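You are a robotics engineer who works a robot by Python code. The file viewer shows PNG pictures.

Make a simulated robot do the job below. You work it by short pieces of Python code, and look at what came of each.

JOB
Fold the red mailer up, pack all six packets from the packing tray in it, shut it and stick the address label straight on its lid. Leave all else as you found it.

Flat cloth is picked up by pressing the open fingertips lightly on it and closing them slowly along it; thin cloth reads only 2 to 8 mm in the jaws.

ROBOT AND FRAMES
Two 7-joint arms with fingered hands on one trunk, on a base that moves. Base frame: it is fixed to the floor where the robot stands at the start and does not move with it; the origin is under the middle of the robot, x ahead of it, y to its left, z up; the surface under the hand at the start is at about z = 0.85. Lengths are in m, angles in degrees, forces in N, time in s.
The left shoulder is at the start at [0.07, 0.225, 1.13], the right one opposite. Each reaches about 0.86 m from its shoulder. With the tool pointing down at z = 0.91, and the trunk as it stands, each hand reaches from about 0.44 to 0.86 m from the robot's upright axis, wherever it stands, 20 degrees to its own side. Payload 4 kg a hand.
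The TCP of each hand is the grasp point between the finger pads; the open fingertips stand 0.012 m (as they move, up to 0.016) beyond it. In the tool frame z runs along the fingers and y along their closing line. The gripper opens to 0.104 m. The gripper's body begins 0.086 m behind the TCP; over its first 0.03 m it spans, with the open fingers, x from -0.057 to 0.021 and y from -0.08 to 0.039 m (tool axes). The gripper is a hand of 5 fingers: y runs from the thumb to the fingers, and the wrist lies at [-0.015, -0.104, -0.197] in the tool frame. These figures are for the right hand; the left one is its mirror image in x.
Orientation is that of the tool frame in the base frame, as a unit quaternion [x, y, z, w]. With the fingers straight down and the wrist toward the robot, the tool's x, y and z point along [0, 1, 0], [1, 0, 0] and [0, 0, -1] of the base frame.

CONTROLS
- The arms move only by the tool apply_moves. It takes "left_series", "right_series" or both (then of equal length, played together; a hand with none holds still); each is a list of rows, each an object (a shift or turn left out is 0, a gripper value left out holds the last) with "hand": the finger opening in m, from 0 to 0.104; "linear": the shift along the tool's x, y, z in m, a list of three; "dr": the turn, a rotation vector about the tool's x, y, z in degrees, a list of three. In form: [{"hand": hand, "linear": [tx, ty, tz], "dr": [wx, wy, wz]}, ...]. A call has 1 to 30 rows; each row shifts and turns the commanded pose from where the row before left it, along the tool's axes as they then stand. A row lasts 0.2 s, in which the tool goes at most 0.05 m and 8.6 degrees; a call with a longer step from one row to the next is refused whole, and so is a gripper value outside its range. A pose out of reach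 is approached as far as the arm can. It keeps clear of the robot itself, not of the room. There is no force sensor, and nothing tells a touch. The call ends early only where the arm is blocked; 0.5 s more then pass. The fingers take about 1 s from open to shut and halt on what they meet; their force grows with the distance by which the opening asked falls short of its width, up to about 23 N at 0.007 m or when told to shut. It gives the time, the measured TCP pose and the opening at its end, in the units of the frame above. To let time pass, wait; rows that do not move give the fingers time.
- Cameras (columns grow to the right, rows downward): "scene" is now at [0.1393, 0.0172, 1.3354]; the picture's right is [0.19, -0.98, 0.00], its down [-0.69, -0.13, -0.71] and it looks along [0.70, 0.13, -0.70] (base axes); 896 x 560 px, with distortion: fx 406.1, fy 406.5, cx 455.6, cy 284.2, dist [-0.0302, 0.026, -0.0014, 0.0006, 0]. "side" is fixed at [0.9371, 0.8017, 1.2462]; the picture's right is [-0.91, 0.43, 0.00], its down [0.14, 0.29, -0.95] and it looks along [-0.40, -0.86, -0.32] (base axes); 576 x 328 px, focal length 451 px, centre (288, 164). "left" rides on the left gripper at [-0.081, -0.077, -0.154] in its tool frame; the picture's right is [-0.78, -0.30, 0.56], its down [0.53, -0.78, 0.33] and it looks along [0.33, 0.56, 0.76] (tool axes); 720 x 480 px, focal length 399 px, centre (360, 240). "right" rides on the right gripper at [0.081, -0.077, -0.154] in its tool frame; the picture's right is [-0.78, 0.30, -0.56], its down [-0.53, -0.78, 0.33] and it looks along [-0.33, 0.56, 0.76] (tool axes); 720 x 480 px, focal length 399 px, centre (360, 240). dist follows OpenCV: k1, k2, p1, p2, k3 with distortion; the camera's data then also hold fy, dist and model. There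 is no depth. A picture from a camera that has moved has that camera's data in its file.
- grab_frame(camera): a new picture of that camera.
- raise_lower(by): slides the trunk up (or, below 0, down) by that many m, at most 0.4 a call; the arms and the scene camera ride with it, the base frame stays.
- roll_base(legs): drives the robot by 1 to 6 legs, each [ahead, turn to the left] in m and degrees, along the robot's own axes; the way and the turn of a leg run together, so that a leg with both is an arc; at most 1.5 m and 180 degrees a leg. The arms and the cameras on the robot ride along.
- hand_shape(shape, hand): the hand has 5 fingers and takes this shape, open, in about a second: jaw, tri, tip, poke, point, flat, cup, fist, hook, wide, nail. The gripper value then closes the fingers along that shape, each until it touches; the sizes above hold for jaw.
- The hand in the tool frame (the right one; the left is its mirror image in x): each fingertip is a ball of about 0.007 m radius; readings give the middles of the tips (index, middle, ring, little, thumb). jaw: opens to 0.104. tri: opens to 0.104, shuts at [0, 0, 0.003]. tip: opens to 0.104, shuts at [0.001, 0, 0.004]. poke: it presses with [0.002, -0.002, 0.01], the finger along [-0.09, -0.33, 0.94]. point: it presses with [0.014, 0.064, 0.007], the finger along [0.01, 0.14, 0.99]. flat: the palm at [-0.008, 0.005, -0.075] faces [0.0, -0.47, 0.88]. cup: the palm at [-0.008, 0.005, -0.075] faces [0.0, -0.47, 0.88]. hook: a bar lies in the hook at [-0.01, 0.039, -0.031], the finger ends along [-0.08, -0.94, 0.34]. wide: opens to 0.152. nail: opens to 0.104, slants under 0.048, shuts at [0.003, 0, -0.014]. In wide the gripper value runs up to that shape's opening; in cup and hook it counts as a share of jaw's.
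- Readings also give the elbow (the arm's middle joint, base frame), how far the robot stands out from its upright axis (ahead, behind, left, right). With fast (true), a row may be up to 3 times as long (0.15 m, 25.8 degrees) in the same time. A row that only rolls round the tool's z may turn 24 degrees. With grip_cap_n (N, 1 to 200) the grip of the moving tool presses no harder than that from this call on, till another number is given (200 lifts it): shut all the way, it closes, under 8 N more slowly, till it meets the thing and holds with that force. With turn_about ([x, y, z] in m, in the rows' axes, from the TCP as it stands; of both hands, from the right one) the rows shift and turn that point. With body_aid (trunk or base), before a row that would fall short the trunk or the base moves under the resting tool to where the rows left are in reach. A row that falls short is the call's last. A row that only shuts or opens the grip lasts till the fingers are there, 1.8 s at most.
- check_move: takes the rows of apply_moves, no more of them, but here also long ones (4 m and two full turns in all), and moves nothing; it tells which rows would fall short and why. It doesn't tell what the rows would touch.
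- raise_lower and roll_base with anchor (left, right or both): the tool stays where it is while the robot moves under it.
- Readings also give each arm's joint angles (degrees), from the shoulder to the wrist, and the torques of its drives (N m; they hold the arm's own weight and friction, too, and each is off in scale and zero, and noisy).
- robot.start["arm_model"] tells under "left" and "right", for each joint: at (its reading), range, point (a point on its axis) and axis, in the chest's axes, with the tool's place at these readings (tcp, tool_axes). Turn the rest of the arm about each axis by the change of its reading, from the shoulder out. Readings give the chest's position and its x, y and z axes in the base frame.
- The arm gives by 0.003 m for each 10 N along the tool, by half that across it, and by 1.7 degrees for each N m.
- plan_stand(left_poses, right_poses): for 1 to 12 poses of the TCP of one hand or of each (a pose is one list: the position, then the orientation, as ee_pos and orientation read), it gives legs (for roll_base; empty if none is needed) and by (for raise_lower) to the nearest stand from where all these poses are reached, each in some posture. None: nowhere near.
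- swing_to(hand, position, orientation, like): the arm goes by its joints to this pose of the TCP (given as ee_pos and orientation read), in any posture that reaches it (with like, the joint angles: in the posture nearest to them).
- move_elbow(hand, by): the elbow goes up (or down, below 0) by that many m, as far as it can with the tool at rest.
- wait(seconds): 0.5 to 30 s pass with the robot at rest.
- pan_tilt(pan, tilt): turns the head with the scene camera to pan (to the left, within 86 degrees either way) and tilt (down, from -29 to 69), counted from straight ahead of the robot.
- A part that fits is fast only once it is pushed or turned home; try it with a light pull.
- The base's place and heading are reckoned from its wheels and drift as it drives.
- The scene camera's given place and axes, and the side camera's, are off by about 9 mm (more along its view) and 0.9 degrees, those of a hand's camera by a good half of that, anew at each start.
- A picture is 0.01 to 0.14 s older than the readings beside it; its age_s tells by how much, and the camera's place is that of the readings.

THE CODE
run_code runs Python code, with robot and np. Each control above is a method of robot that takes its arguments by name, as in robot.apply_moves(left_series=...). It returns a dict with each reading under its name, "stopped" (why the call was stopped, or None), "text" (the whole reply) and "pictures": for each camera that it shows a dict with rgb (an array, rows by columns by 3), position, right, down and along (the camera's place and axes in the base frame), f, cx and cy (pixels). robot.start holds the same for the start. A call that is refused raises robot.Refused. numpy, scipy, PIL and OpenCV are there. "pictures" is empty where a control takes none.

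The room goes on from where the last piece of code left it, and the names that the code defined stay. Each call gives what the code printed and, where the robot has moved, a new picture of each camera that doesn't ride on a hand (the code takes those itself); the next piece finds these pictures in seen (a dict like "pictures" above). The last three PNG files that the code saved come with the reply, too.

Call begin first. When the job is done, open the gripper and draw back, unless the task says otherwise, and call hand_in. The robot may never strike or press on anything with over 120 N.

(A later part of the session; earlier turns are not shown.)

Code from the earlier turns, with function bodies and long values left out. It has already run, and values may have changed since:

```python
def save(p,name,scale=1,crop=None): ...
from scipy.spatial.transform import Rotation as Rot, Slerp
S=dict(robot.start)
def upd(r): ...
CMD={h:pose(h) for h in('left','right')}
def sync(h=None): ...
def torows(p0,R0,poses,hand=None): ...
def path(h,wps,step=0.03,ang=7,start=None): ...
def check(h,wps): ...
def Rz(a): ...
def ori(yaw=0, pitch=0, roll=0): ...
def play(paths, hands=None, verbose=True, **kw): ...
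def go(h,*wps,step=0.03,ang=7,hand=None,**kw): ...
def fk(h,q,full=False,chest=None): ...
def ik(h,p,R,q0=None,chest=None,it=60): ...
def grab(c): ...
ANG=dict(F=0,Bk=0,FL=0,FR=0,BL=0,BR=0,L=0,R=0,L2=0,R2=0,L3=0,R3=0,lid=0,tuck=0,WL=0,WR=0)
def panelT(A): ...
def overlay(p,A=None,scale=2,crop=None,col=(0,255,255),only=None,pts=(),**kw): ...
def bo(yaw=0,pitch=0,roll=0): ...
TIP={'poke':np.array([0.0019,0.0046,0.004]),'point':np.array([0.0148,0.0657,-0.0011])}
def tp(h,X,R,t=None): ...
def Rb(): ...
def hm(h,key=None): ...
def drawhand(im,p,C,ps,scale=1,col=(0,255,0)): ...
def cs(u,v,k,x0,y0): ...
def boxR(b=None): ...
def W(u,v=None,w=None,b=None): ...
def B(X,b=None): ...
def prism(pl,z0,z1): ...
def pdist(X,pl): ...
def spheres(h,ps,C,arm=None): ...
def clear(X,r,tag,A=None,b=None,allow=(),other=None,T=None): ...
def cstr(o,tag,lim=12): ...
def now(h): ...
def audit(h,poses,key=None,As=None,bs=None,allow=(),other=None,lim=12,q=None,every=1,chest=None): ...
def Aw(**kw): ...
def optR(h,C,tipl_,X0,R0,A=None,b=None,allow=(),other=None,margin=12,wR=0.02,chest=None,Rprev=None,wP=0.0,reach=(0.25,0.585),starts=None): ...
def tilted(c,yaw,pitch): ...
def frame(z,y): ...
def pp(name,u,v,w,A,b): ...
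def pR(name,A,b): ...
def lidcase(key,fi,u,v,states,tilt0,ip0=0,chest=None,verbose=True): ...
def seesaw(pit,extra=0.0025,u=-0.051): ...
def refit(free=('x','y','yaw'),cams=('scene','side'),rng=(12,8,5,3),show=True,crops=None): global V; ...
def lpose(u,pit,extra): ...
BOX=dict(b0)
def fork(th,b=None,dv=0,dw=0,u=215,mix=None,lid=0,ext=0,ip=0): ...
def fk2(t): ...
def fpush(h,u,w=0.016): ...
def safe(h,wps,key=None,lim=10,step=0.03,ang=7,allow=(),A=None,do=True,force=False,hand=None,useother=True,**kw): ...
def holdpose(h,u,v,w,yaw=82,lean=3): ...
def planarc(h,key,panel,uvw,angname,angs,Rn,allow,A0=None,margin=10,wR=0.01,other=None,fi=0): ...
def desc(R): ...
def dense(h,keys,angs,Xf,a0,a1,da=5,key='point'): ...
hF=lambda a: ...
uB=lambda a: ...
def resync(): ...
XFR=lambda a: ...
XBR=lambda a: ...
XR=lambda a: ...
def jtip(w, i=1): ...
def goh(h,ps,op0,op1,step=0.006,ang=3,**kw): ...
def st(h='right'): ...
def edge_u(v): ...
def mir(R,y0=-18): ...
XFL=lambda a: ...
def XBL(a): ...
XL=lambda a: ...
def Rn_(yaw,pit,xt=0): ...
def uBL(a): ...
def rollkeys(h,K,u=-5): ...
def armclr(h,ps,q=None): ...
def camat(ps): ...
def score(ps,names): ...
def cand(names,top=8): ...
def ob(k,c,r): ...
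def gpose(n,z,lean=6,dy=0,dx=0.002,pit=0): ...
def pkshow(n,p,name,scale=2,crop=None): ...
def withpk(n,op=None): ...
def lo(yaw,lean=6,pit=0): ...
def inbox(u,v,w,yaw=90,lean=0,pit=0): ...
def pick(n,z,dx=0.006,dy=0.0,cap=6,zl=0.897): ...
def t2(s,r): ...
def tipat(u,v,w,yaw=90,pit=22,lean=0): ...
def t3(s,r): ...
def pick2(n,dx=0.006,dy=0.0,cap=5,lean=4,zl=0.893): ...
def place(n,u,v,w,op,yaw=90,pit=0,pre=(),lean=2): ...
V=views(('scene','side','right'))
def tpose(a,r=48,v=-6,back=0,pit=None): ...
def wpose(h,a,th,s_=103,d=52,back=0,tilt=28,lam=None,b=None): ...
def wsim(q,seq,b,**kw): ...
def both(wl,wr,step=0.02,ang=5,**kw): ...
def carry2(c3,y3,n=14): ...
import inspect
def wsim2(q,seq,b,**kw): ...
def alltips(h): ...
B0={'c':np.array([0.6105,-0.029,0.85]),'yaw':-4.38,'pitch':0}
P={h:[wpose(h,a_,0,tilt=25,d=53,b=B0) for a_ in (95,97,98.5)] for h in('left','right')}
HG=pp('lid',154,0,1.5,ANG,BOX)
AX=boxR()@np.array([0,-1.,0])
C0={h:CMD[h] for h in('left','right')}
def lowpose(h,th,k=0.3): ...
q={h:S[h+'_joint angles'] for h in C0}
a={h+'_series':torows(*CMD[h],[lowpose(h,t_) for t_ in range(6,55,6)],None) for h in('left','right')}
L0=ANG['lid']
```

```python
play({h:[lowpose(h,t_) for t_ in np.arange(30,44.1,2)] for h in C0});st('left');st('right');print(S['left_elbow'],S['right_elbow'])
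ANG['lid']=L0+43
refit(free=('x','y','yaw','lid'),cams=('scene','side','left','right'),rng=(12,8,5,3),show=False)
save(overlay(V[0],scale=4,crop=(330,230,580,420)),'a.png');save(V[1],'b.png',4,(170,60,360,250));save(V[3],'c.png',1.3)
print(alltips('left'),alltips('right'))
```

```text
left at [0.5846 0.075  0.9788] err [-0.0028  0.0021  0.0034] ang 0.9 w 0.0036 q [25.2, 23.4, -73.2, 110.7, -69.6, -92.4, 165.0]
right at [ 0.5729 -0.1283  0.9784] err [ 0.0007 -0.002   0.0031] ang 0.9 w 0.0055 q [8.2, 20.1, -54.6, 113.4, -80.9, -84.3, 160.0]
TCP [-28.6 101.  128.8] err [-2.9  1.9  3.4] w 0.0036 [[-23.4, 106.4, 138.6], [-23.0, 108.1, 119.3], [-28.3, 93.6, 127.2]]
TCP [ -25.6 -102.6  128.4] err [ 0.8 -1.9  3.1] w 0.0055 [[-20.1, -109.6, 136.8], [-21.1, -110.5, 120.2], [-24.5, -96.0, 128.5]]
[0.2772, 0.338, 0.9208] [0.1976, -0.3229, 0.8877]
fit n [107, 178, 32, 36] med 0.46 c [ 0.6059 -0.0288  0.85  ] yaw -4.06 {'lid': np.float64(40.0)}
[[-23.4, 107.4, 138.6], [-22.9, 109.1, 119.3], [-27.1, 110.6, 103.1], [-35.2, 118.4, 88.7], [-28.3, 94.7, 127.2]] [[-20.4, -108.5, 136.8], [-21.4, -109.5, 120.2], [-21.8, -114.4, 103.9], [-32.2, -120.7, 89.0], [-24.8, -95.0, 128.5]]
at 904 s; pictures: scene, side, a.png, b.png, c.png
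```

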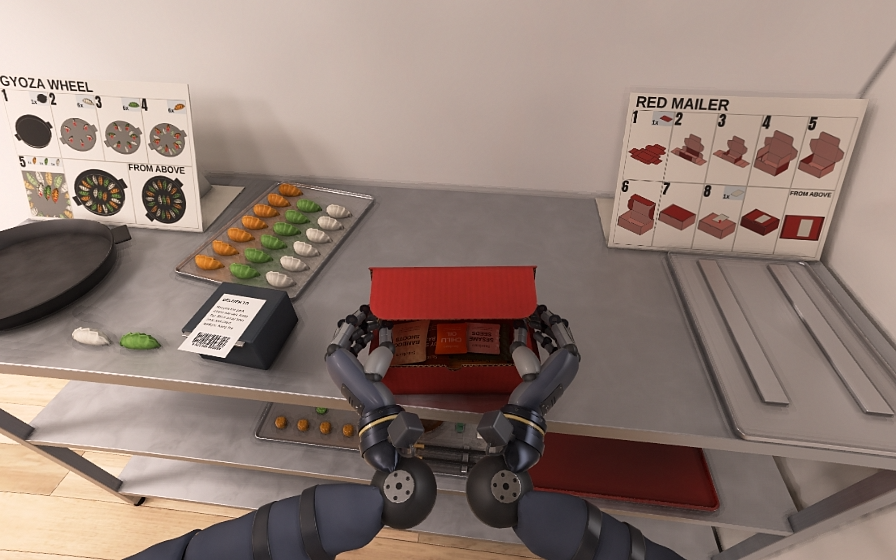

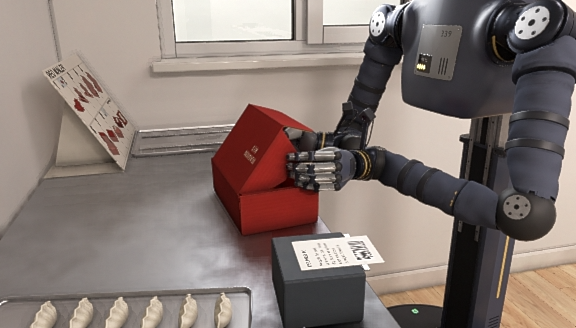

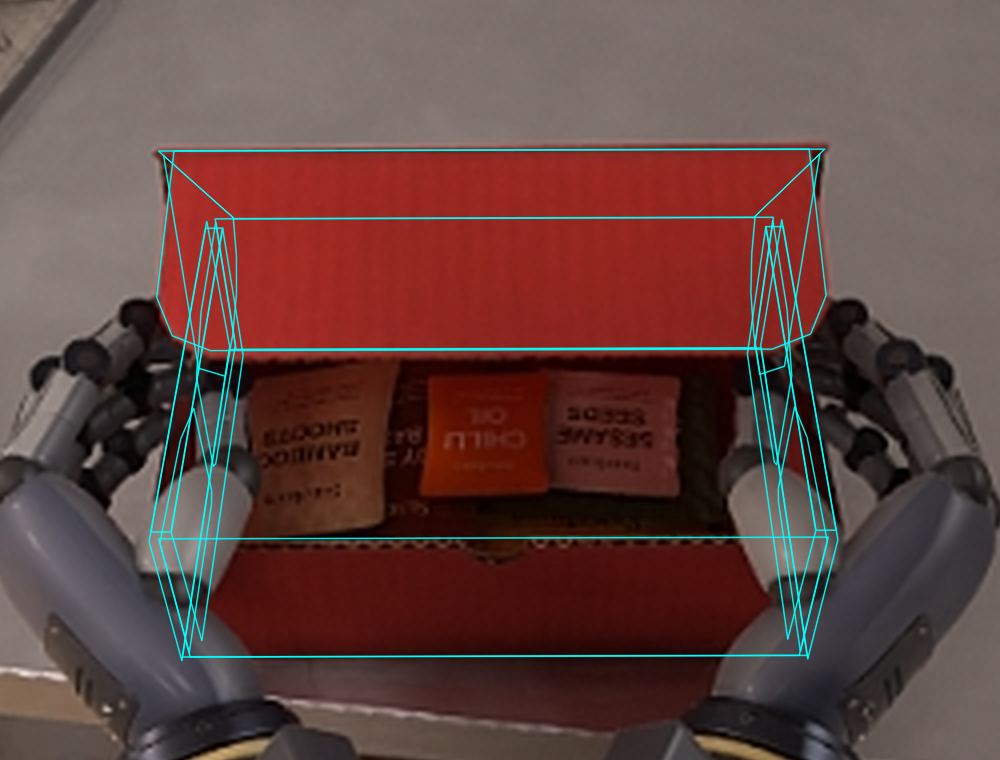

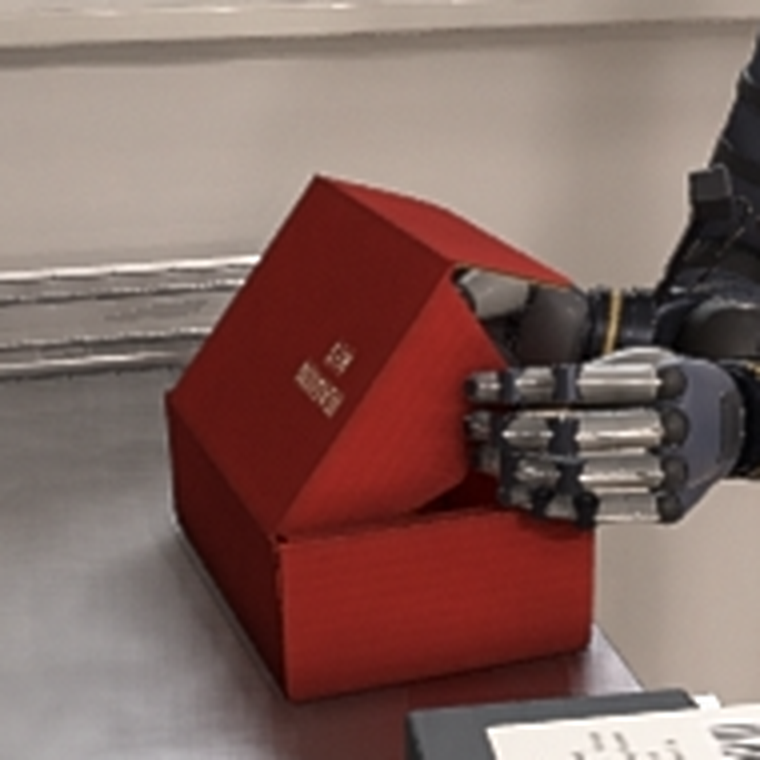

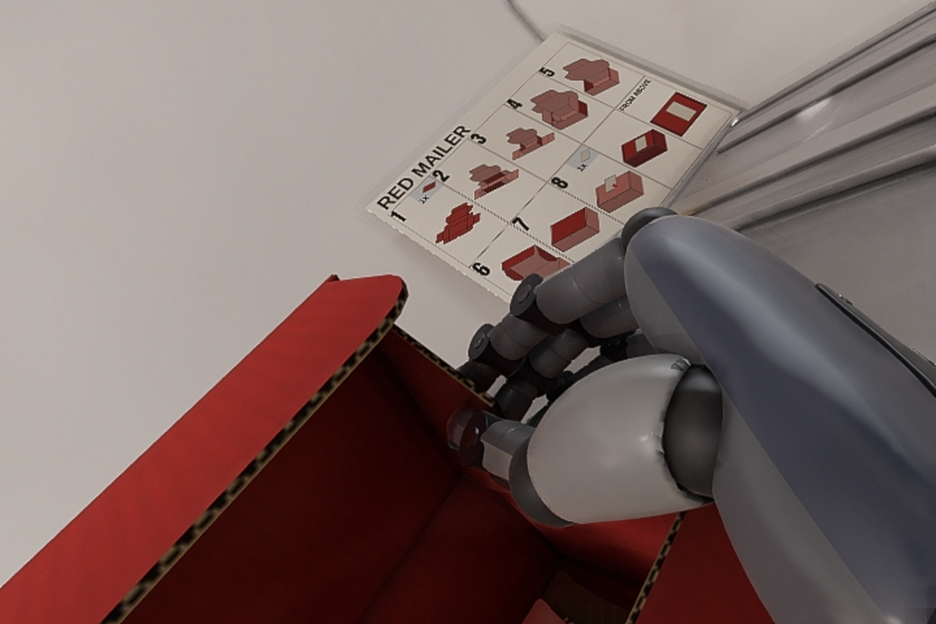

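```python
h='left'
ANG['WL']=92
p,R=CMD[h];print(desc(R),boxR().T@R)
r=upd(robot.apply_moves(left_series=[{'hand':x} for x in(0.012,0.022,0.032)]))
print(alltips('left'));st('left');st('right')
d=boxR()
wps=[(p+d@np.array([-0.006,0.003,0.006]),R),(p+d@np.array([-0.036,0.010,0.010]),R),(p+d@np.array([-0.042,0.060,0.018]),R)]
audit(h,path(h,wps,0.008,5,start=CMD[h]),('jaw',0.032),other=now('right')[:2],lim=15)
print(check(h,wps)[:200])
p_=grab('left');save(p_,'a.png',1.3);save(grab('side'),'b.png',4,(170,60,360,250))
```

```text
yaw -22 pitch 98 xtilt -76 [[ 0.0921  0.2322  0.9683]
 [ 0.2296  0.9413 -0.2475]
 [-0.9689  0.2451  0.0333]]
[[-17.2, 122.4, 137.8], [-16.9, 124.7, 121.2], [-18.4, 130.7, 105.9], [-28.0, 137.9, 90.1], [-30.1, 78.7, 120.6]]
TCP [-26.4 101.6 126.2] err [-0.8  1.5  0.8] w 0.0336 [[-17.2, 122.4, 137.8], [-16.9, 124.7, 121.2], [-30.1, 78.7, 120.6]]
TCP [-27.7 -98.5 127.5] err [-1.   1.2  2.2] w 0.0049 [[-22.2, -105.5, 135.9], [-23.3, -107.9, 118.9], [-27.7, -92.4, 127.1]]
0 [0.585 0.075 0.978]  [ 25  24 -73 111 -69 -92 164] WL/idx:5
1 [0.582 0.076 0.981]  [ 25  24 -73 112 -69 -92 164] WL/idx:7
2 [0.574 0.079 0.982]  [ 25  25 -74 113 -70 -93 163] WL/idx:9
3 [0.567 0.081 0.983]  [ 24  25 -74 115 -71 -94 163] WL/thb:10
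4 [0.56  0.083 0.984]  [ 23  26 -75 116 -71 -94 163] WL/thb:11
5 [0.552 0.085 0.985]  [ 23  26 -75 117 -72 -95 162] WL/thb:15
6 [0.552 0.093 0.987]  [ 22  28 -75 118 -72 -95 163] WL/thb:12
7 [0.551 0.1   0.988]  [ 22  29 -74 119 -71 -94 163] WL/thb:12
8 [0.551 0.107 0.989]  [ 22  30 -74 120 -71 -94 163] WL/thb:14
9 [0.551 0.114 0.99 ]  [ 22  32 -74 121 -71 -94 164] 
10 [0.55  0.121 0.991]  [ 22  33 -74 121 -70 -94 164] 
11 [0.55  0.129 0.992]  [ 22  34 -73 122 -70 -94 165] 
12 [0.55  0.136 0.993]  [ 22  36 -73 123 -69 -93 165] 
every row is in reach
left fingertips at the last pose, as now bent (base frame): [[0.56, 0.154, 1.006], [0.561, 0.157, 0.989], [0.56, 0.162, 0.974], [0.55, 0.171, 0.958], [0.544, 0.111, 0.988]]
at 906 s; pictures: scene, side, a.png, b.png
```

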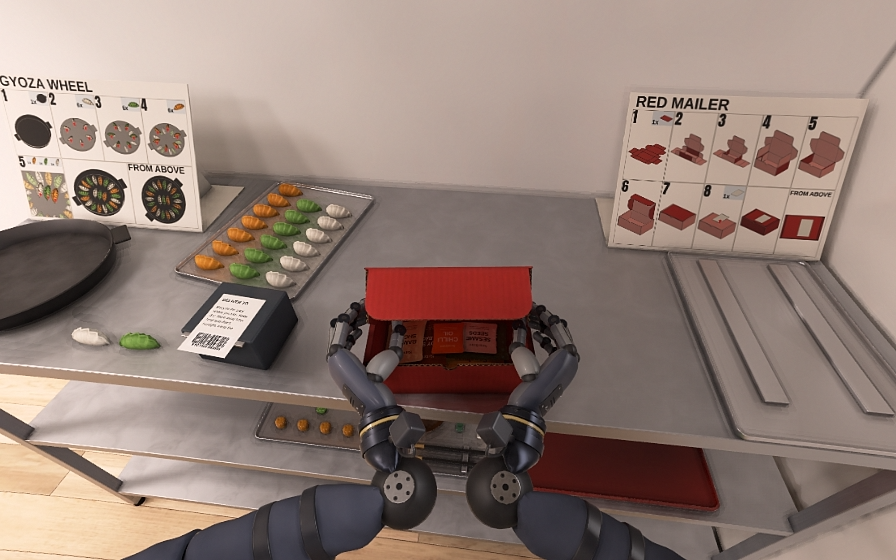

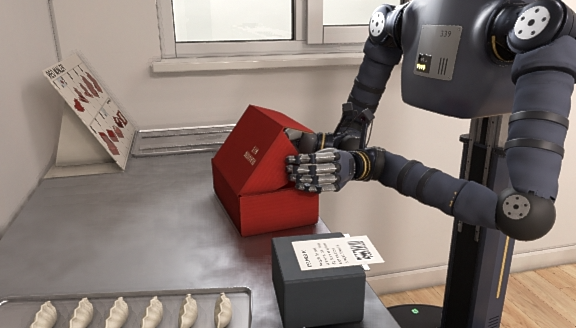

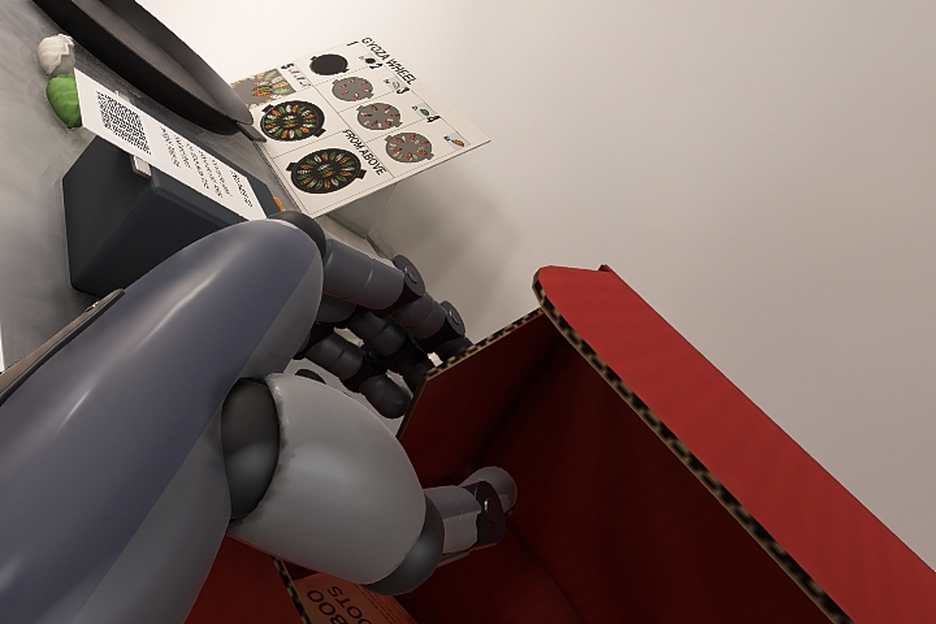

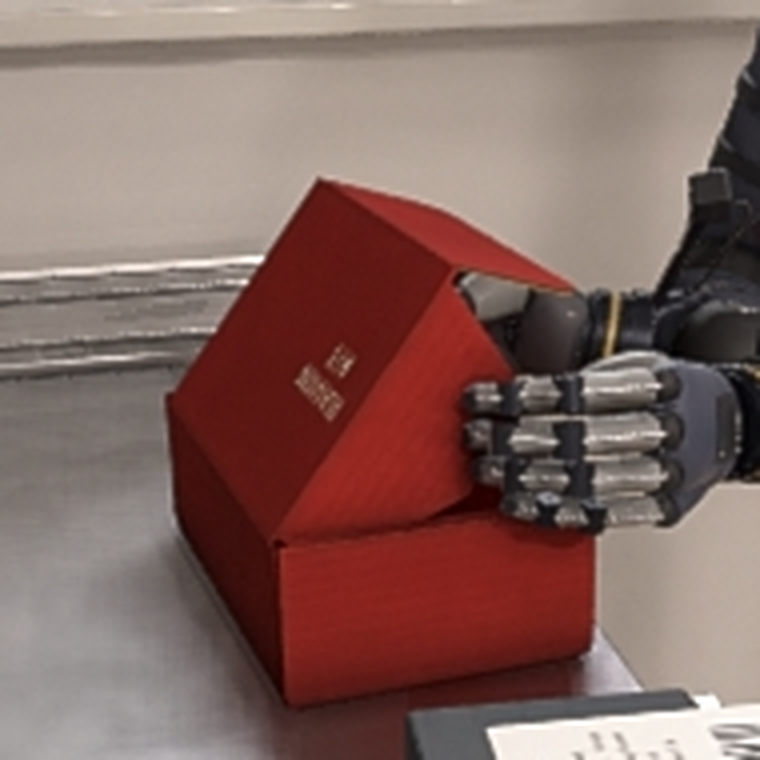

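```python
wps=[(p+d@np.array([-0.004,0.012,0.005]),R),(p+d@np.array([-0.038,0.018,0.010]),R),(p+d@np.array([-0.044,0.075,0.020]),R)]
go('left',*wps,step=0.008)
ANG['WL']=ANG['WR']=89
refit(free=('x','y','yaw','lid'),cams=('scene','side','left','right'),rng=(12,8,5,3),show=False)
save(overlay(V[0],scale=4,crop=(330,230,580,420)),'a.png');save(V[1],'b.png',4,(170,60,360,250));save(V[2],'c.png',1.3)
st('right')
```

```text
left at [0.5479 0.1507 0.9968] err [-0.0009 -0.0001  0.0014] ang 0.2 w 0.034 q [20.4, 38.6, -71.3, 125.1, -68.8, -92.1, 165.9]
fit n [136, 196, 50, 37] med 0.56 c [ 0.6087 -0.0206  0.85  ] yaw -3.93 {'lid': np.float64(41.1)}
TCP [ -28.2 -107.   127.1] err [1.  1.  1.8] w 0.0055 [[-22.6, -113.9, 135.5], [-23.8, -116.4, 118.5], [-28.2, -100.9, 126.7]]
at 909 s; pictures: scene, side, a.png, b.png, c.png
```

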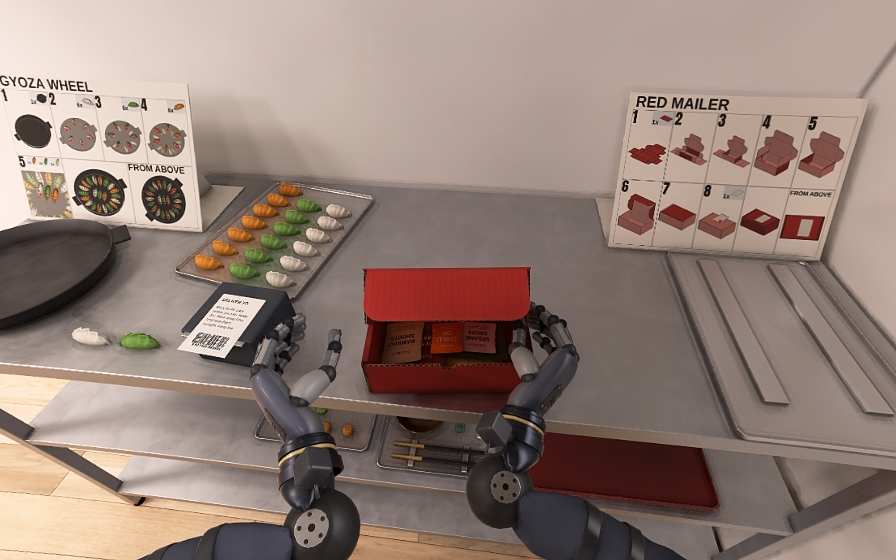

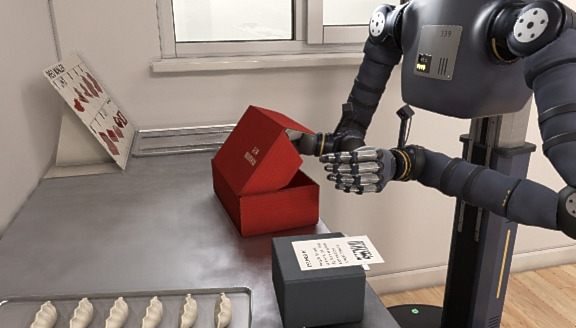

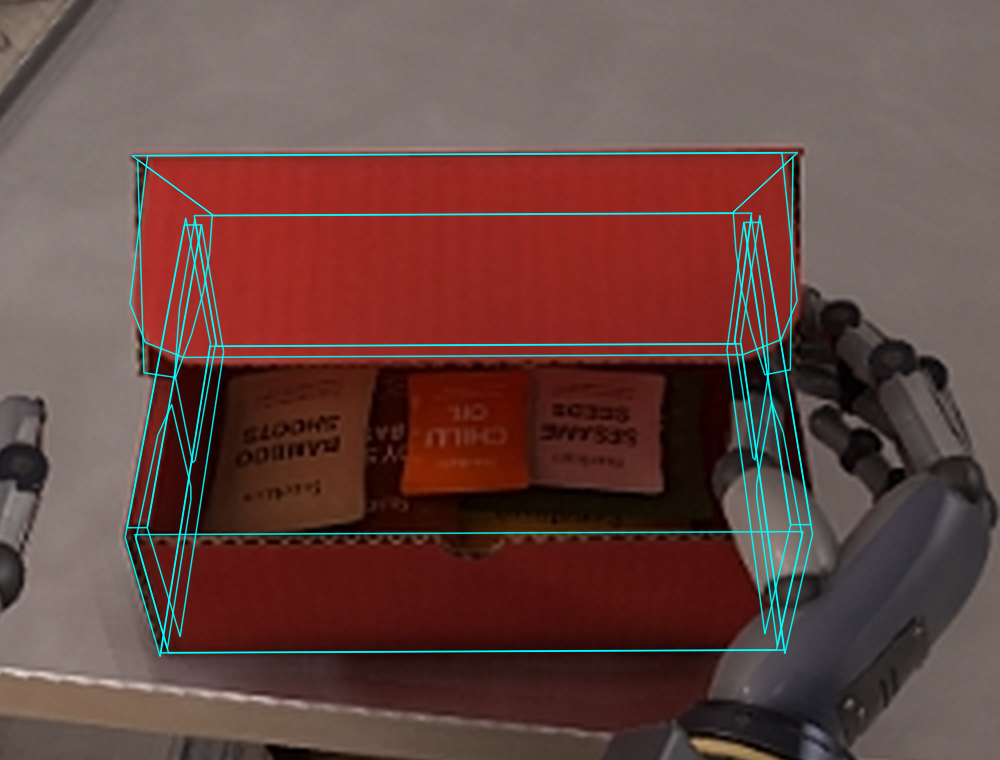

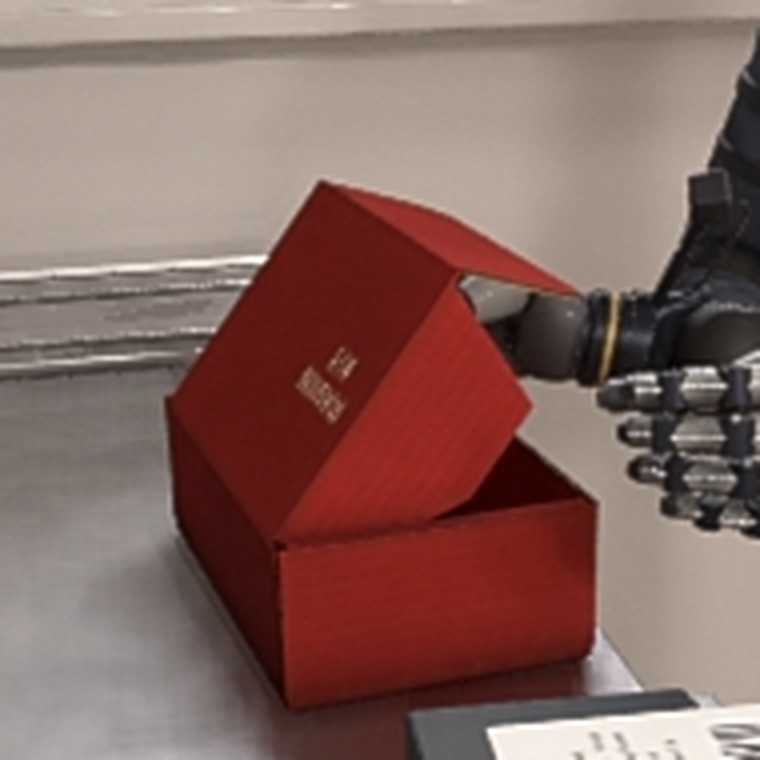

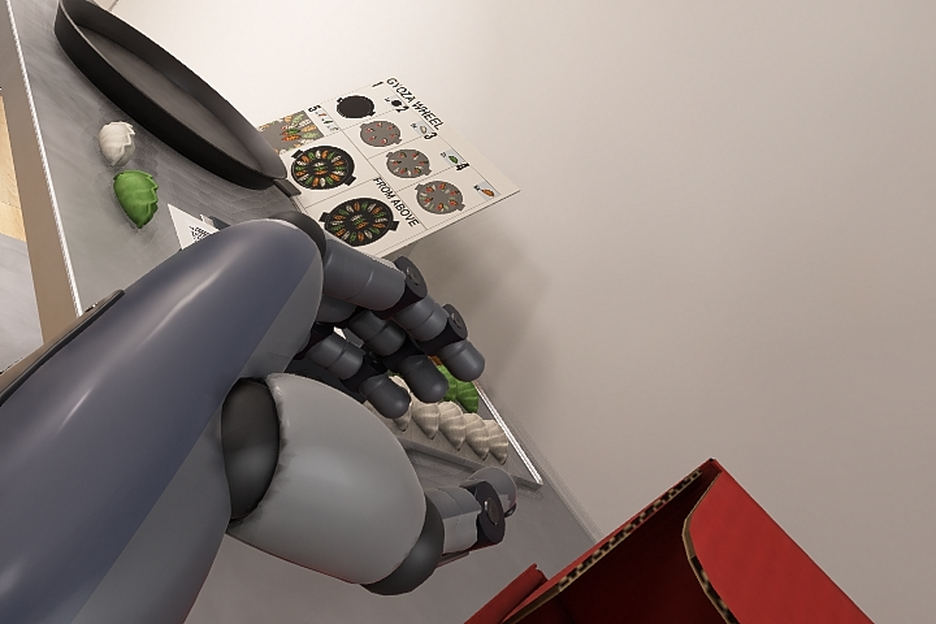

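```python
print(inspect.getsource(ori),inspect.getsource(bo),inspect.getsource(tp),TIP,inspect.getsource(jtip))
def lidpose(lid,s=124,v=35,yaw=-80,pit=3,over=1.0,w=0.034,b=None,A=None):
    b=b or BOX;A=dict(A or ANG);A['lid']=lid
    R=Rz(b['yaw'])@ori(yaw,pit);T=np.array(S['left_fingertips'])
    n=Rz(b['yaw'])@(-panelT(A)['lid'][:3,2])
    t=T[[0,1,4]]@R.T;mid=(t[0]+t[2])/2;dmin=((t-mid)@n).min()
    X=pp('lid',154+s,v,0,A,b)+n*(0.007-over/1000-dmin)
    return (X-mid,R)
def tuckpose(lid,a,r=46,v=-25,yaw=15,pit=58,back=0,b=None):
    b=b or BOX;A=Aw(lid=lid,tuck=a);R=Rz(b['yaw'])@ori(yaw,pit)
    X=pp('tuck',303+r,v,-6-back,A,b)
    return tp('right',X,R,'point')
print(S['left_fingertips'])
for yaw,pit in((-90,3),(-75,3),(-60,3),(-75,15),(-45,3)):
    q=np.array([45,40,-25,100,94,-95,-49.]);s=''
    for l in(41,65,93):
        ps=lidpose(l,yaw=yaw,pit=pit);q,e,pts=ik('left',*ps,q);s+=' | %s e%.0f el %s'%(q.round(0).astype(int),e*1000,pts[3].round(2))
    print(yaw,pit,s)
print((np.array([B(lidpose(41,yaw=-90)[0]+lidpose(41,yaw=-90)[1]@t) for t in np.array(S['left_fingertips'])])*1000).round(0))
```

```text
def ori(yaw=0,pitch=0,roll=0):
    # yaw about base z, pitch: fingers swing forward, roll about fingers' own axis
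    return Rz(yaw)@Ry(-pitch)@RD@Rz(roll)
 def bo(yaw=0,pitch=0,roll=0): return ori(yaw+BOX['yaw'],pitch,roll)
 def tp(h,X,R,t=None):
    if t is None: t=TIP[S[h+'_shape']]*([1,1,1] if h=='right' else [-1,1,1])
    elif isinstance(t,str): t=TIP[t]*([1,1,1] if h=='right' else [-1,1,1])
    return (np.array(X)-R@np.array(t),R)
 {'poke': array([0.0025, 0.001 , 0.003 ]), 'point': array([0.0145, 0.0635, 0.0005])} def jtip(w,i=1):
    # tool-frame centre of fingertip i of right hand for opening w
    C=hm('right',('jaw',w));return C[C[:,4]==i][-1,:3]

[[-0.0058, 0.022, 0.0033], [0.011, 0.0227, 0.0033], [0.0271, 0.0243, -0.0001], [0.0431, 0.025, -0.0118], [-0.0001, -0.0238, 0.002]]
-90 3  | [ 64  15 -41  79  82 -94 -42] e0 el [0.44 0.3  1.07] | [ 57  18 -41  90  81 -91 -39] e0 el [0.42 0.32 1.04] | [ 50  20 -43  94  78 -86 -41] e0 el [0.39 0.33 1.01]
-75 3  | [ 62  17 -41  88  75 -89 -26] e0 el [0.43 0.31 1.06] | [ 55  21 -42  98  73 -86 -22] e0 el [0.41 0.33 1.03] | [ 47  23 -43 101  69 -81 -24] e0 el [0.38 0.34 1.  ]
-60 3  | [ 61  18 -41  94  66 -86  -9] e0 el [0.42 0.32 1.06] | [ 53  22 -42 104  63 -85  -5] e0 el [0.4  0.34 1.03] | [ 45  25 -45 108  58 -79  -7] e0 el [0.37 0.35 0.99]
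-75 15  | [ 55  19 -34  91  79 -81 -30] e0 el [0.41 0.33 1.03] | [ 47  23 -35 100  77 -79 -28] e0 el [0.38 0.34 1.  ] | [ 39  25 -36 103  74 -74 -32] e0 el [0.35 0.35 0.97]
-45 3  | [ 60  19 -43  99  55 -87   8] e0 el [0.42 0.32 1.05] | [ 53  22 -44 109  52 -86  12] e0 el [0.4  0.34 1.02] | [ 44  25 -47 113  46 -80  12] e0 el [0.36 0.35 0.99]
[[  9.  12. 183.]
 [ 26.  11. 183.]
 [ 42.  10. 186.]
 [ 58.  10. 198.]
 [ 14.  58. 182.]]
at 909 s; pictures: none, as the robot has not moved
```

```python
ql=np.array([62,17,-41,88,75,-89,-26.]);qr=np.array([15,25,-30,130,-20,-90,70.])
for l,a in((55,70),(58,90),(61,107),(65,108),(70,105)):
    A=Aw(lid=l,tuck=a)
    pl=lidpose(l,yaw=-78,v=40);pr=tuckpose(l,a)
    ql,e1,p1=ik('left',*pl,ql);qr,e2,p2=ik('right',*pr,qr)
    sl=spheres('left',pl,hm('left',('jaw',0.034)),p1);sr=spheres('right',pr,hm('right','point'),p2)
    print(l,a,'tip',(B(pp('tuck',374,0,1.5,A,BOX))*1000).round(1),'fing',(B(pp('tuck',303+46,0,-6,A,BOX))*1000).round(1))
    print('  L',ql.round(0),cstr(clear(*sl,A,BOX,(),sr[:2]),sl[2],25))
    print('  R',qr.round(0),'e%.0f'%(e2*1000),p2[3].round(2),p2[5].round(2),cstr(clear(*sr,A,BOX,(),sl[:2]),sr[2],25))
p,R=CMD['left'];pl=lidpose(41,yaw=-78,v=40)
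w1=(W(-0.03,0.20,0.22),boxR()@ori(-40,60)@Rz(45))
w2=(W(0.02,0.15,0.245),boxR()@ori(-70,25)@Rz(10))
w3=(pl[0]+boxR()@np.array([0.025,0.0,0.04]),pl[1])
print(desc(R),desc(w1[1]),desc(w2[1]))
audit('left',path('left',[w1,w2,w3],0.03,7,start=CMD['left']),('jaw',0.034),other=now('right')[:2],lim=30,every=2)
print(check('left',[w1,w2,w3])[:300])
```

```text
55 70 tip [-97.1  -0.  133. ] fing [-79.8  -0.  152.6]
  L [ 58.  20. -41.  93.  76. -88. -27.] lid/thb:-0 tuck/thb:13
  R [  0.  35. -58. 133. -69. -55.  79.] e0 [ 0.15 -0.4   0.92] [ 0.28 -0.12  0.96] tuck/idx:-0
58 90 tip [-82.2   0.  106.2] fing [-74.   0. 131.]
  L [ 57.  20. -41.  94.  76. -88. -27.] lid/thb:-0 tuck/thb:14
  R [ -0.  35. -58. 129. -73. -54.  84.] e0 [ 0.15 -0.4   0.92] [ 0.29 -0.12  0.94] tuck/idx:-0
61 107 tip [-64.2  -0.   89.3] fing [-65.   -0.  115.4]
  L [ 56.  20. -41.  95.  75. -88. -26.] lid/thb:-0 tuck/thb:14
  R [  0.  34. -58. 125. -74. -53.  87.] e0 [ 0.16 -0.4   0.92] [ 0.3  -0.12  0.93] tuck/idx:0 F/midP:22
65 108 tip [-63.3   0.   78.9] fing [-66.4  -0.  104.8]
  L [ 55.  21. -41.  96.  75. -87. -26.] lid/thb:-0 tuck/thb:15
  R [ -0.  34. -58. 124. -76. -53.  89.] e0 [ 0.15 -0.4   0.92] [ 0.29 -0.12  0.92] tuck/idx:0 F/idx:18
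70 105 tip [-66.5  -0.   66.8] fing [-70.4   0.   92.6]
  L [ 53.  21. -41.  98.  74. -86. -26.] lid/thb:-1 tuck/thb:16
  R [ -1.  34. -59. 122. -79. -53.  92.] e0 [ 0.15 -0.4   0.92] [ 0.29 -0.12  0.9 ] tuck/idx:0 F/idx:6
yaw -22 pitch 98 xtilt -76 yaw -67 pitch 51 xtilt 38 yaw -79 pitch 25 xtilt 4
0 [0.551 0.152 0.999]  [ 22  42 -73 124 -72 -89 165] 
2 [0.556 0.156 1.007]  [ 25  48 -75 123 -77 -82 164] 
4 [0.56  0.159 1.015]  [ 28  54 -77 121 -83 -75 164] 
6 [0.565 0.162 1.023]  [ 32  60 -79 120 -89 -68 165] 
8 [0.57  0.165 1.031]  [ 37  65 -80 118 -97 -60 167] 
10 [0.574 0.168 1.039]  [  42   69  -80  116 -106  -52  170] 
12 [0.579 0.171 1.046]  [  82   70 -120  114 -108  -55  171] 
14 [0.583 0.175 1.054] IK 3 [ 108   65 -146  113 -111  -55  171] 
15 [0.586 0.176 1.058] IK 9 [ 111   66 -146  113 -115  -51  171] 
16 [0.588 0.178 1.062] IK 16 [ 114   66 -146  113 -120  -47  171] 
17 [0.59  0.179 1.066] IK 23 [ 116   66 -146  113 -124  -43  171] 
18 [0.593 0.181 1.07 ] IK 32 [ 118   66 -146  113 -129  -40  171] 
19 [0.6   0.172 1.074] IK 47 [ 121   63 -146  115 -122  -33  171] 
20 [0.608 0.163 1.078] IK 62 [ 124   60 -146  117 -115  -26  171] 
21 [0.616 0.154 1.082] IK 75 [ 127   56 -146  119 -107  -19  171] 
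22 [0.623 0.145 1.087] IK 88 [ 130   52 -146  119  -98  -14  171] 
23 [0.631 0.137 1.091] IK 101 [ 132   48 -146  119  -90  -10  171] 
24 [0.639 0.128 1.095]  [ 96  51 -94  88 -35  52 112] 
26 [0.645 0.072 1.085]  [ 103   40 -101   86  -43   50  127] 
28 [0.651 0.016 1.075]  [ 108   26 -107   78  -47   53  137] 
left hand would fall short: row 1, 2, 3 (row 1: joint 3, 7 at its end (1 is at the shoulder); short by 0.018 m and 24.0 degrees; another posture of the arm reaches the last pose; with body_aid the robot looks for a place from which the rows are in reach)
left fingertips at the last pose, as now bent
at 909 s; pictures: scene, side
```

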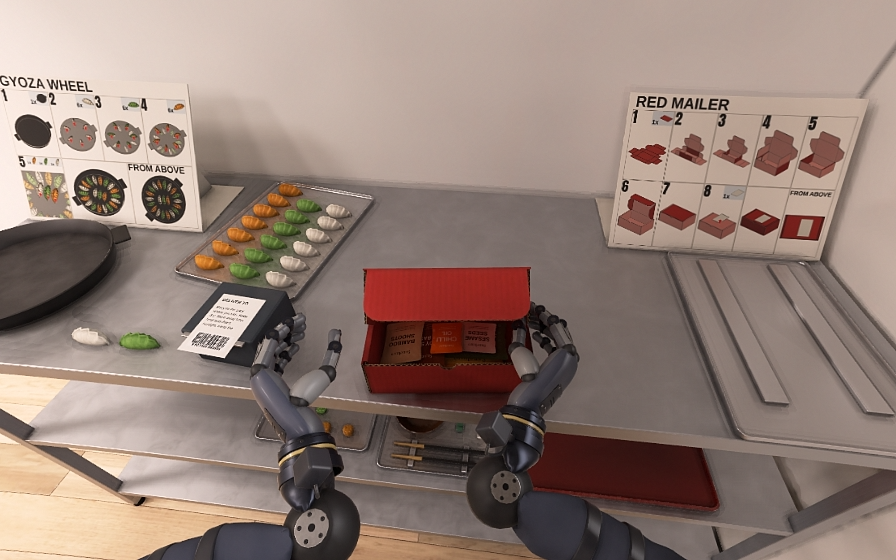

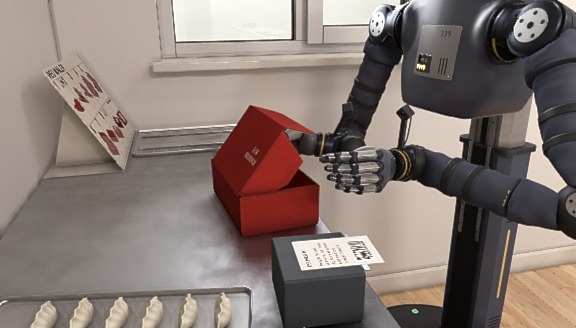

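```python
def jway(h,qt,pos,n=None,qs=None):
    qs=np.array(S[h+'_joint angles']) if qs is None else qs;ts=np.linspace(0,1,len(pos)+1)[1:]
    return [(p_,fk(h,qs+t*(qt-qs))[1]) for p_,t in zip(pos,ts)]
qt,e,_=ik('left',*w3,np.array([62,17,-41,88,75,-89,-26.]));print(qt.round(0))
pos=[W(-0.05,0.185,0.185),W(-0.03,0.19,0.22),W(-0.01,0.18,0.245),W(0.01,0.15,0.255),W(0.03,0.10,0.25),w3[0]]
wps=jway('left',qt,pos);wps[-1]=w3
for w in wps: print(desc(w[1]))
audit('left',path('left',wps,0.03,7,start=CMD['left']),('jaw',0.034),other=now('right')[:2],lim=30,every=2)
print(check('left',wps)[:300])
```

```text
[ 69.  14. -40.  78.  78. -92. -31.]
yaw 33 pitch 44 xtilt -48
yaw 37 pitch 28 xtilt -18
yaw 23 pitch 11 xtilt 3
yaw -6 pitch -6 xtilt 8
yaw -41 pitch -11 xtilt 1
yaw -78 pitch 3 xtilt 0
0 [0.553 0.154 1.002]  [ 22  39 -70 128 -64 -93 158] 
2 [0.56  0.159 1.015]  [ 25  39 -68 133 -55 -96 142] 
4 [0.568 0.165 1.028]  [  30   37  -65  136  -45 -102  126] 
6 [0.576 0.168 1.042]  [  36   35  -61  138  -33 -108  111] 
8 [0.584 0.17  1.056]  [  43   33  -56  137  -19 -114   97] 
10 [0.592 0.171 1.07 ]  [  35   15  -36  133  -26 -114   61] 
12 [0.6   0.166 1.08 ]  [  35    1  -24  129  -28 -114   36] 
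14 [0.607 0.162 1.09 ]  [  39  -13  -13  123  -35 -114   11] 
16 [0.615 0.153 1.097] IK 3 [  43  -22   -5  117  -38 -114   -6] 
17 [0.618 0.147 1.099] IK 12 [  45  -22   -3  114  -35 -114  -10] 
18 [0.622 0.141 1.101] IK 22 [  46  -22   -2  111  -32 -114  -13] 
19 [0.625 0.135 1.103] IK 32 [  48  -22   -1  108  -29 -114  -17] 
20 [0.629 0.128 1.105] IK 42 [  50  -22    1  103  -27 -114  -20] 
21 [0.632 0.12  1.104] IK 45 [  51  -22    2  101  -23 -114  -23] 
22 [0.635 0.111 1.103] IK 48 [  52  -22    3   99  -19 -114  -26] 
23 [0.637 0.103 1.102] IK 50 [  53  -22    4   96  -15 -114  -28] 
24 [0.64  0.094 1.102] IK 53 [  55  -22    5   93  -11 -114  -31] 
25 [0.643 0.086 1.101] IK 55 [  56  -22    6   89   -8 -114  -33] 
26 [0.646 0.077 1.1  ] IK 57 [  58  -22    7   84   -5 -114  -36] 
27 [0.646 0.067 1.096] IK 54 [  58  -22    7   84    0 -114  -39] 
28 [0.647 0.057 1.092]  [  62    3  -19   86   45 -114  -15] 
30 [0.649 0.037 1.083]  [  61    2  -18   83   51 -110  -26] 
32 [0.651 0.016 1.075]  [  61    0  -18   78   57 -108  -38] 
left hand would fall short: row 3, 4, 5, 6 (row 3: the arm would meet the robot's body; short by 0.004 m and 3.0 degrees; another posture of the arm reaches the last pose; with body_aid the robot looks for a place from which the rows are in reach)
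left fingertips at the last pose, as now bent (base
at 909 s; pictures: scene, side
```

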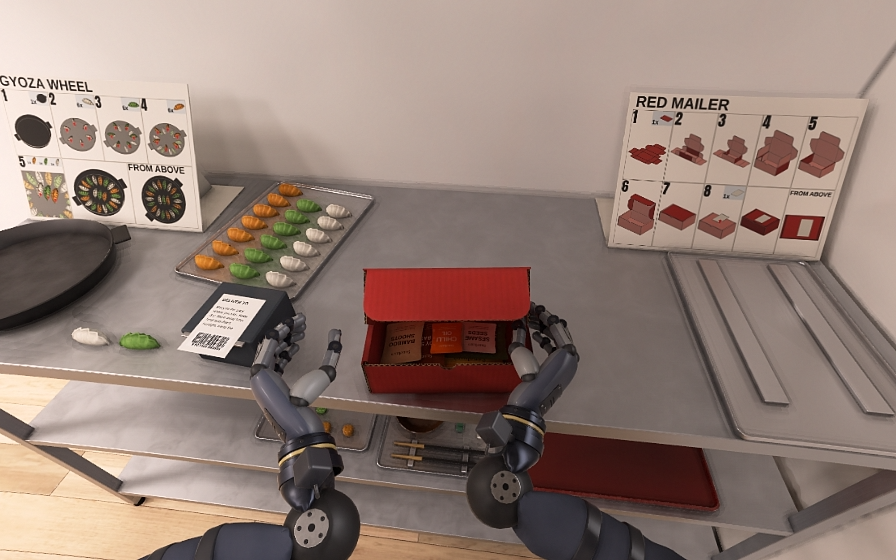

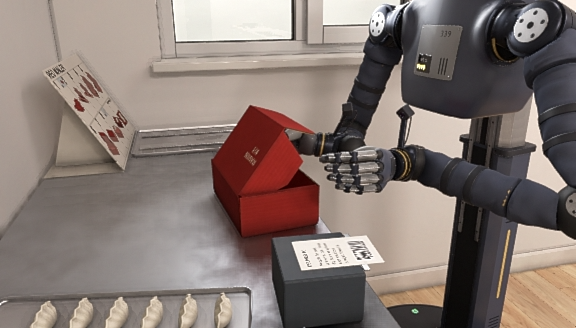

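```python
wps=[(W(-0.015,0.21,0.20),bo(5,55)),(W(0.0,0.19,0.235),bo(-35,40)),(W(0.025,0.13,0.245),bo(-65,20)),w3]
audit('left',path('left',wps,0.03,7,start=CMD['left']),('jaw',0.034),other=now('right')[:2],lim=30,every=3)
print(check('left',wps)[:300])
```

```text
0 [0.554 0.154 1.   ]  [ 22  41 -71 126 -67 -91 160] 
3 [0.569 0.164 1.014]  [ 27  47 -72 130 -60 -86 142] 
6 [0.583 0.174 1.027]  [ 34  52 -72 134 -51 -82 123] 
9 [0.598 0.183 1.041]  [ 42  56 -72 136 -39 -78 102] 
12 [0.61  0.187 1.055]  [ 51  62 -72 137 -24 -67  88] 
15 [0.616 0.178 1.07 ]  [ 60  71 -72 133  -5 -39  82] 
18 [0.622 0.169 1.085]  [ 85  73 -90 123  37 -15  51] 
21 [0.632 0.138 1.09 ]  [ 107   62 -109  111  116  -18  -23] 
24 [0.643 0.107 1.095]  [102  51 -98  95 130 -40 -40] 
27 [0.649 0.039 1.08 ]  [ 105   33 -101   84  128  -51  -39] 
every row is in reach
left fingertips at the last pose, as now bent (base frame): [[0.65, -0.008, 1.071], [0.666, -0.005, 1.072], [0.682, -0.004, 1.075], [0.698, -0.002, 1.087], [0.649, 0.04, 1.071]]
at 909 s; pictures: scene, side
```

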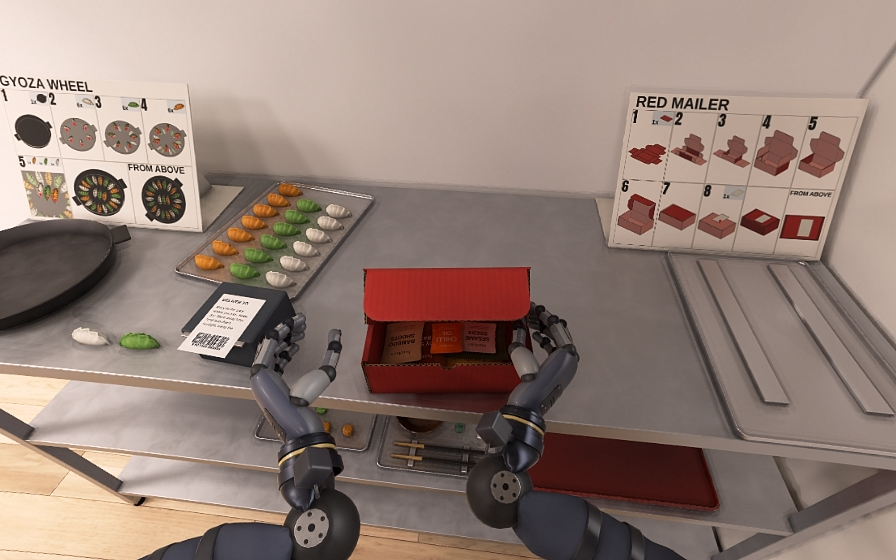

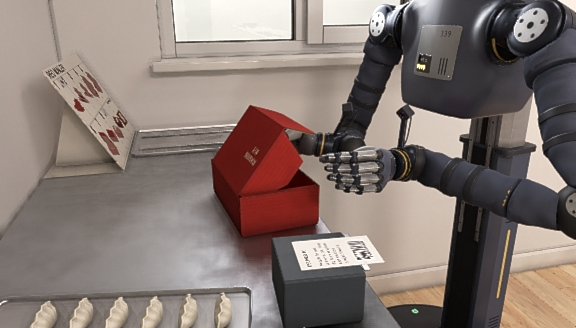

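```python
sync('left')
go('left',*wps,step=0.025,ang=6);print(S['left_elbow'],S['chest position']);st('right')
refit(free=('x','y','yaw','lid','tuck'),cams=('scene','side','left','right'),rng=(8,5,3),show=False)
save(overlay(V[2],scale=1.3),'a.png');save(overlay(V[1],scale=4,crop=(170,60,360,250)),'b.png')
```

```text
left at [0.6523 0.0157 1.0727] err [ 0.0013 -0.0008 -0.0024] ang 0.3 w 0.034 q [104.5, 26.3, -101.8, 77.9, 128.5, -55.1, -40.5]
[0.4382, 0.3528, 1.2738] [0.071, 0.0006, 1.2004]
TCP [ -29.1 -107.5  125.1] err [ 0.1  0.5 -0.2] w 0.0056 [[-24.0, -113.7, 133.5], [-24.7, -115.7, 116.7], [-29.1, -101.3, 124.7]]
fit n [146, 184, 95, 37] med 0.48 c [ 0.6088 -0.0187  0.85  ] yaw -3.96 {'lid': np.float64(41.4), 'tuck': np.float64(68.1)}
at 917 s; pictures: scene, side, a.png, b.png
```

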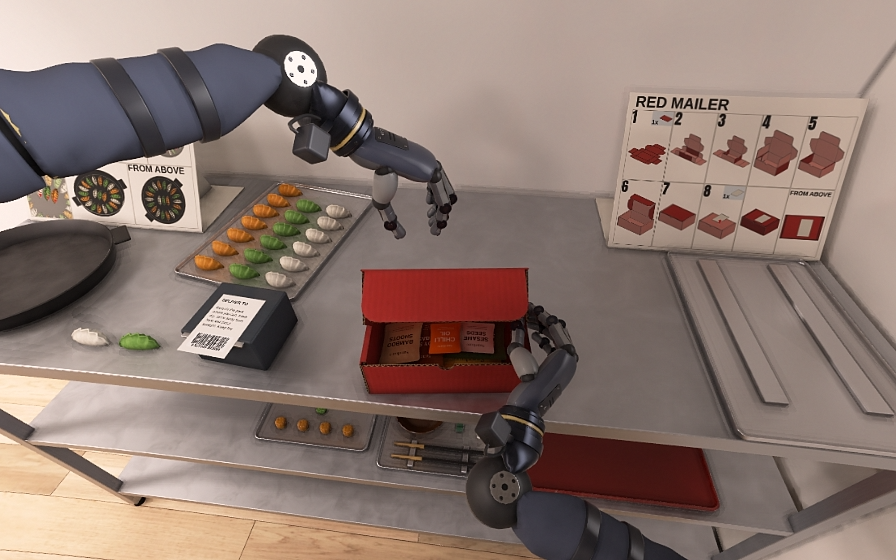

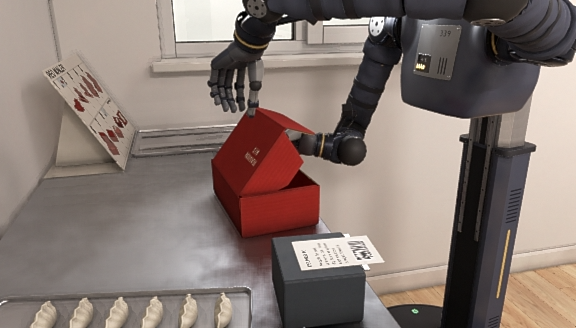

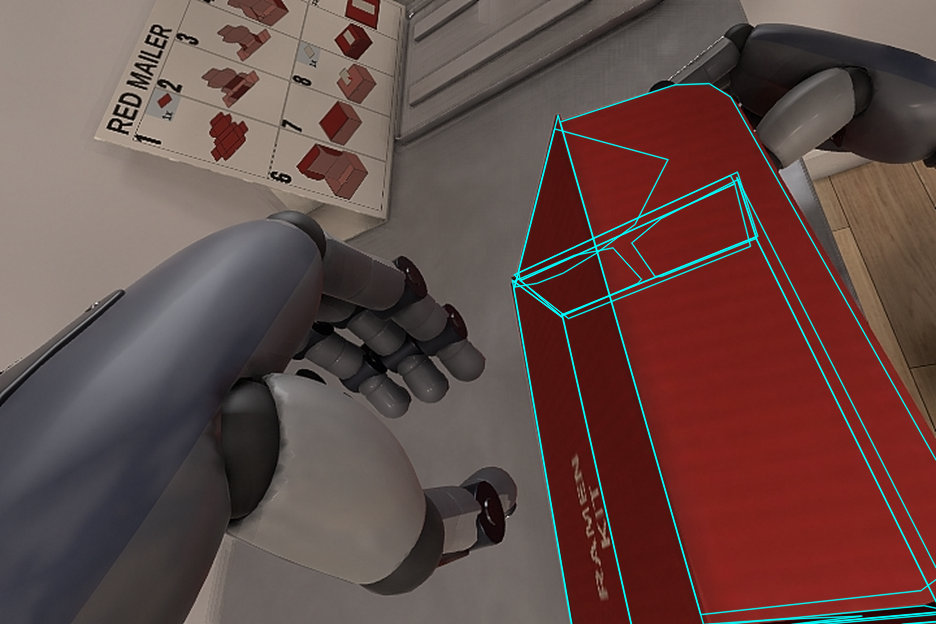

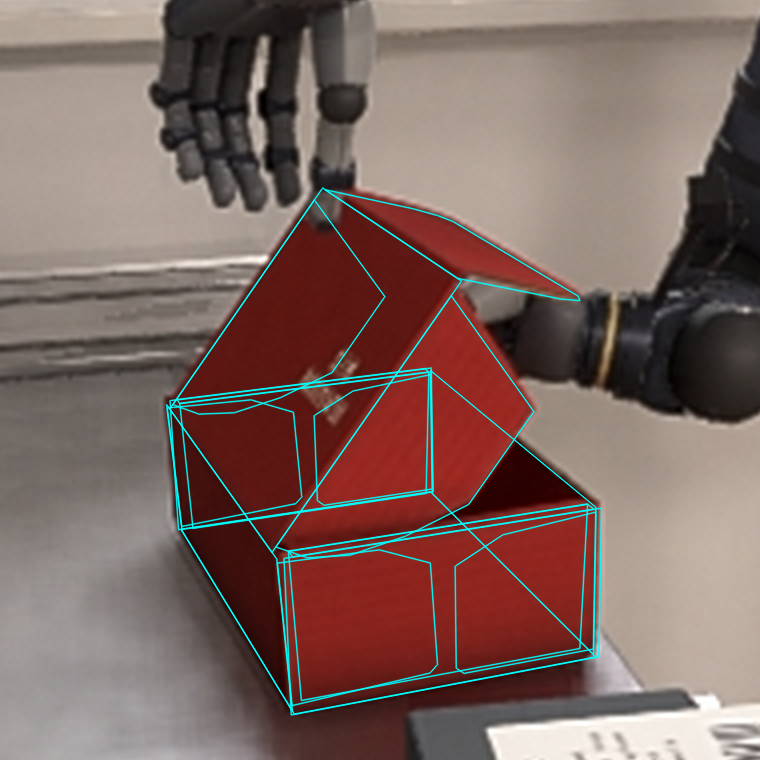

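```python
sync('left')
LK=dict(yaw=-83,pit=1.6,v=25,s=122)
pl=lidpose(ANG['lid'],**LK)
go('left',(pl[0]+boxR()@np.array([0.012,0,0.012]),pl[1]),pl,step=0.008,ang=4);st('left');st('right')
r=upd(robot.apply_moves(right_series=[{'hand':x} for x in(0.012,0.022,0.032)]))
st('left');st('right');print(alltips('right'))
refit(free=('x','y','yaw','lid'),cams=('scene','side','left','right'),rng=(8,5,3),show=False)
save(overlay(V[2],scale=1.3),'a.png');save(V[3],'b.png',1.3)
```

```text
left at [0.6238 0.0045 1.0335] err [-0.0002 -0.0003  0.0017] ang 0.5 w 0.034 q [102.6, 26.5, -103.8, 83.7, 126.4, -52.0, -41.8]
TCP [ 13.4  24.2 183.5] err [-0.2 -0.3  1.7] w 0.0340 [[10.4, 1.6, 180.7], [27.1, 3.0, 180.8], [10.4, 47.8, 181.0]]
TCP [ -29.2 -109.4  125.5] err [-0.1  0.5  0.2] w 0.0060 [[-24.9, -116.5, 133.5], [-24.7, -117.7, 116.1], [-29.2, -103.2, 125.1]]
TCP [ 12.6  26.4 182.1] err [-1.1  1.8  0.3] w 0.0336 [[10.0, 1.6, 178.7], [26.5, 5.1, 177.9], [11.2, 49.9, 178.1]]
TCP [ -28.4 -108.4  127.1] err [0.6 1.5 1.8] w 0.0328 [[-20.4, -127.2, 138.2], [-18.9, -131.7, 122.4], [-30.7, -85.8, 121.0]]
[[-20.4, -127.2, 138.2], [-18.9, -131.7, 122.4], [-20.1, -136.3, 106.4], [-31.0, -145.4, 91.7], [-30.7, -85.8, 121.0]]
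fit n [155, 171, 73, 41] med 0.38 c [ 0.6083 -0.0193  0.85  ] yaw -3.56 {'lid': np.float64(42.4)}
at 921 s; pictures: scene, side, a.png, b.png
```

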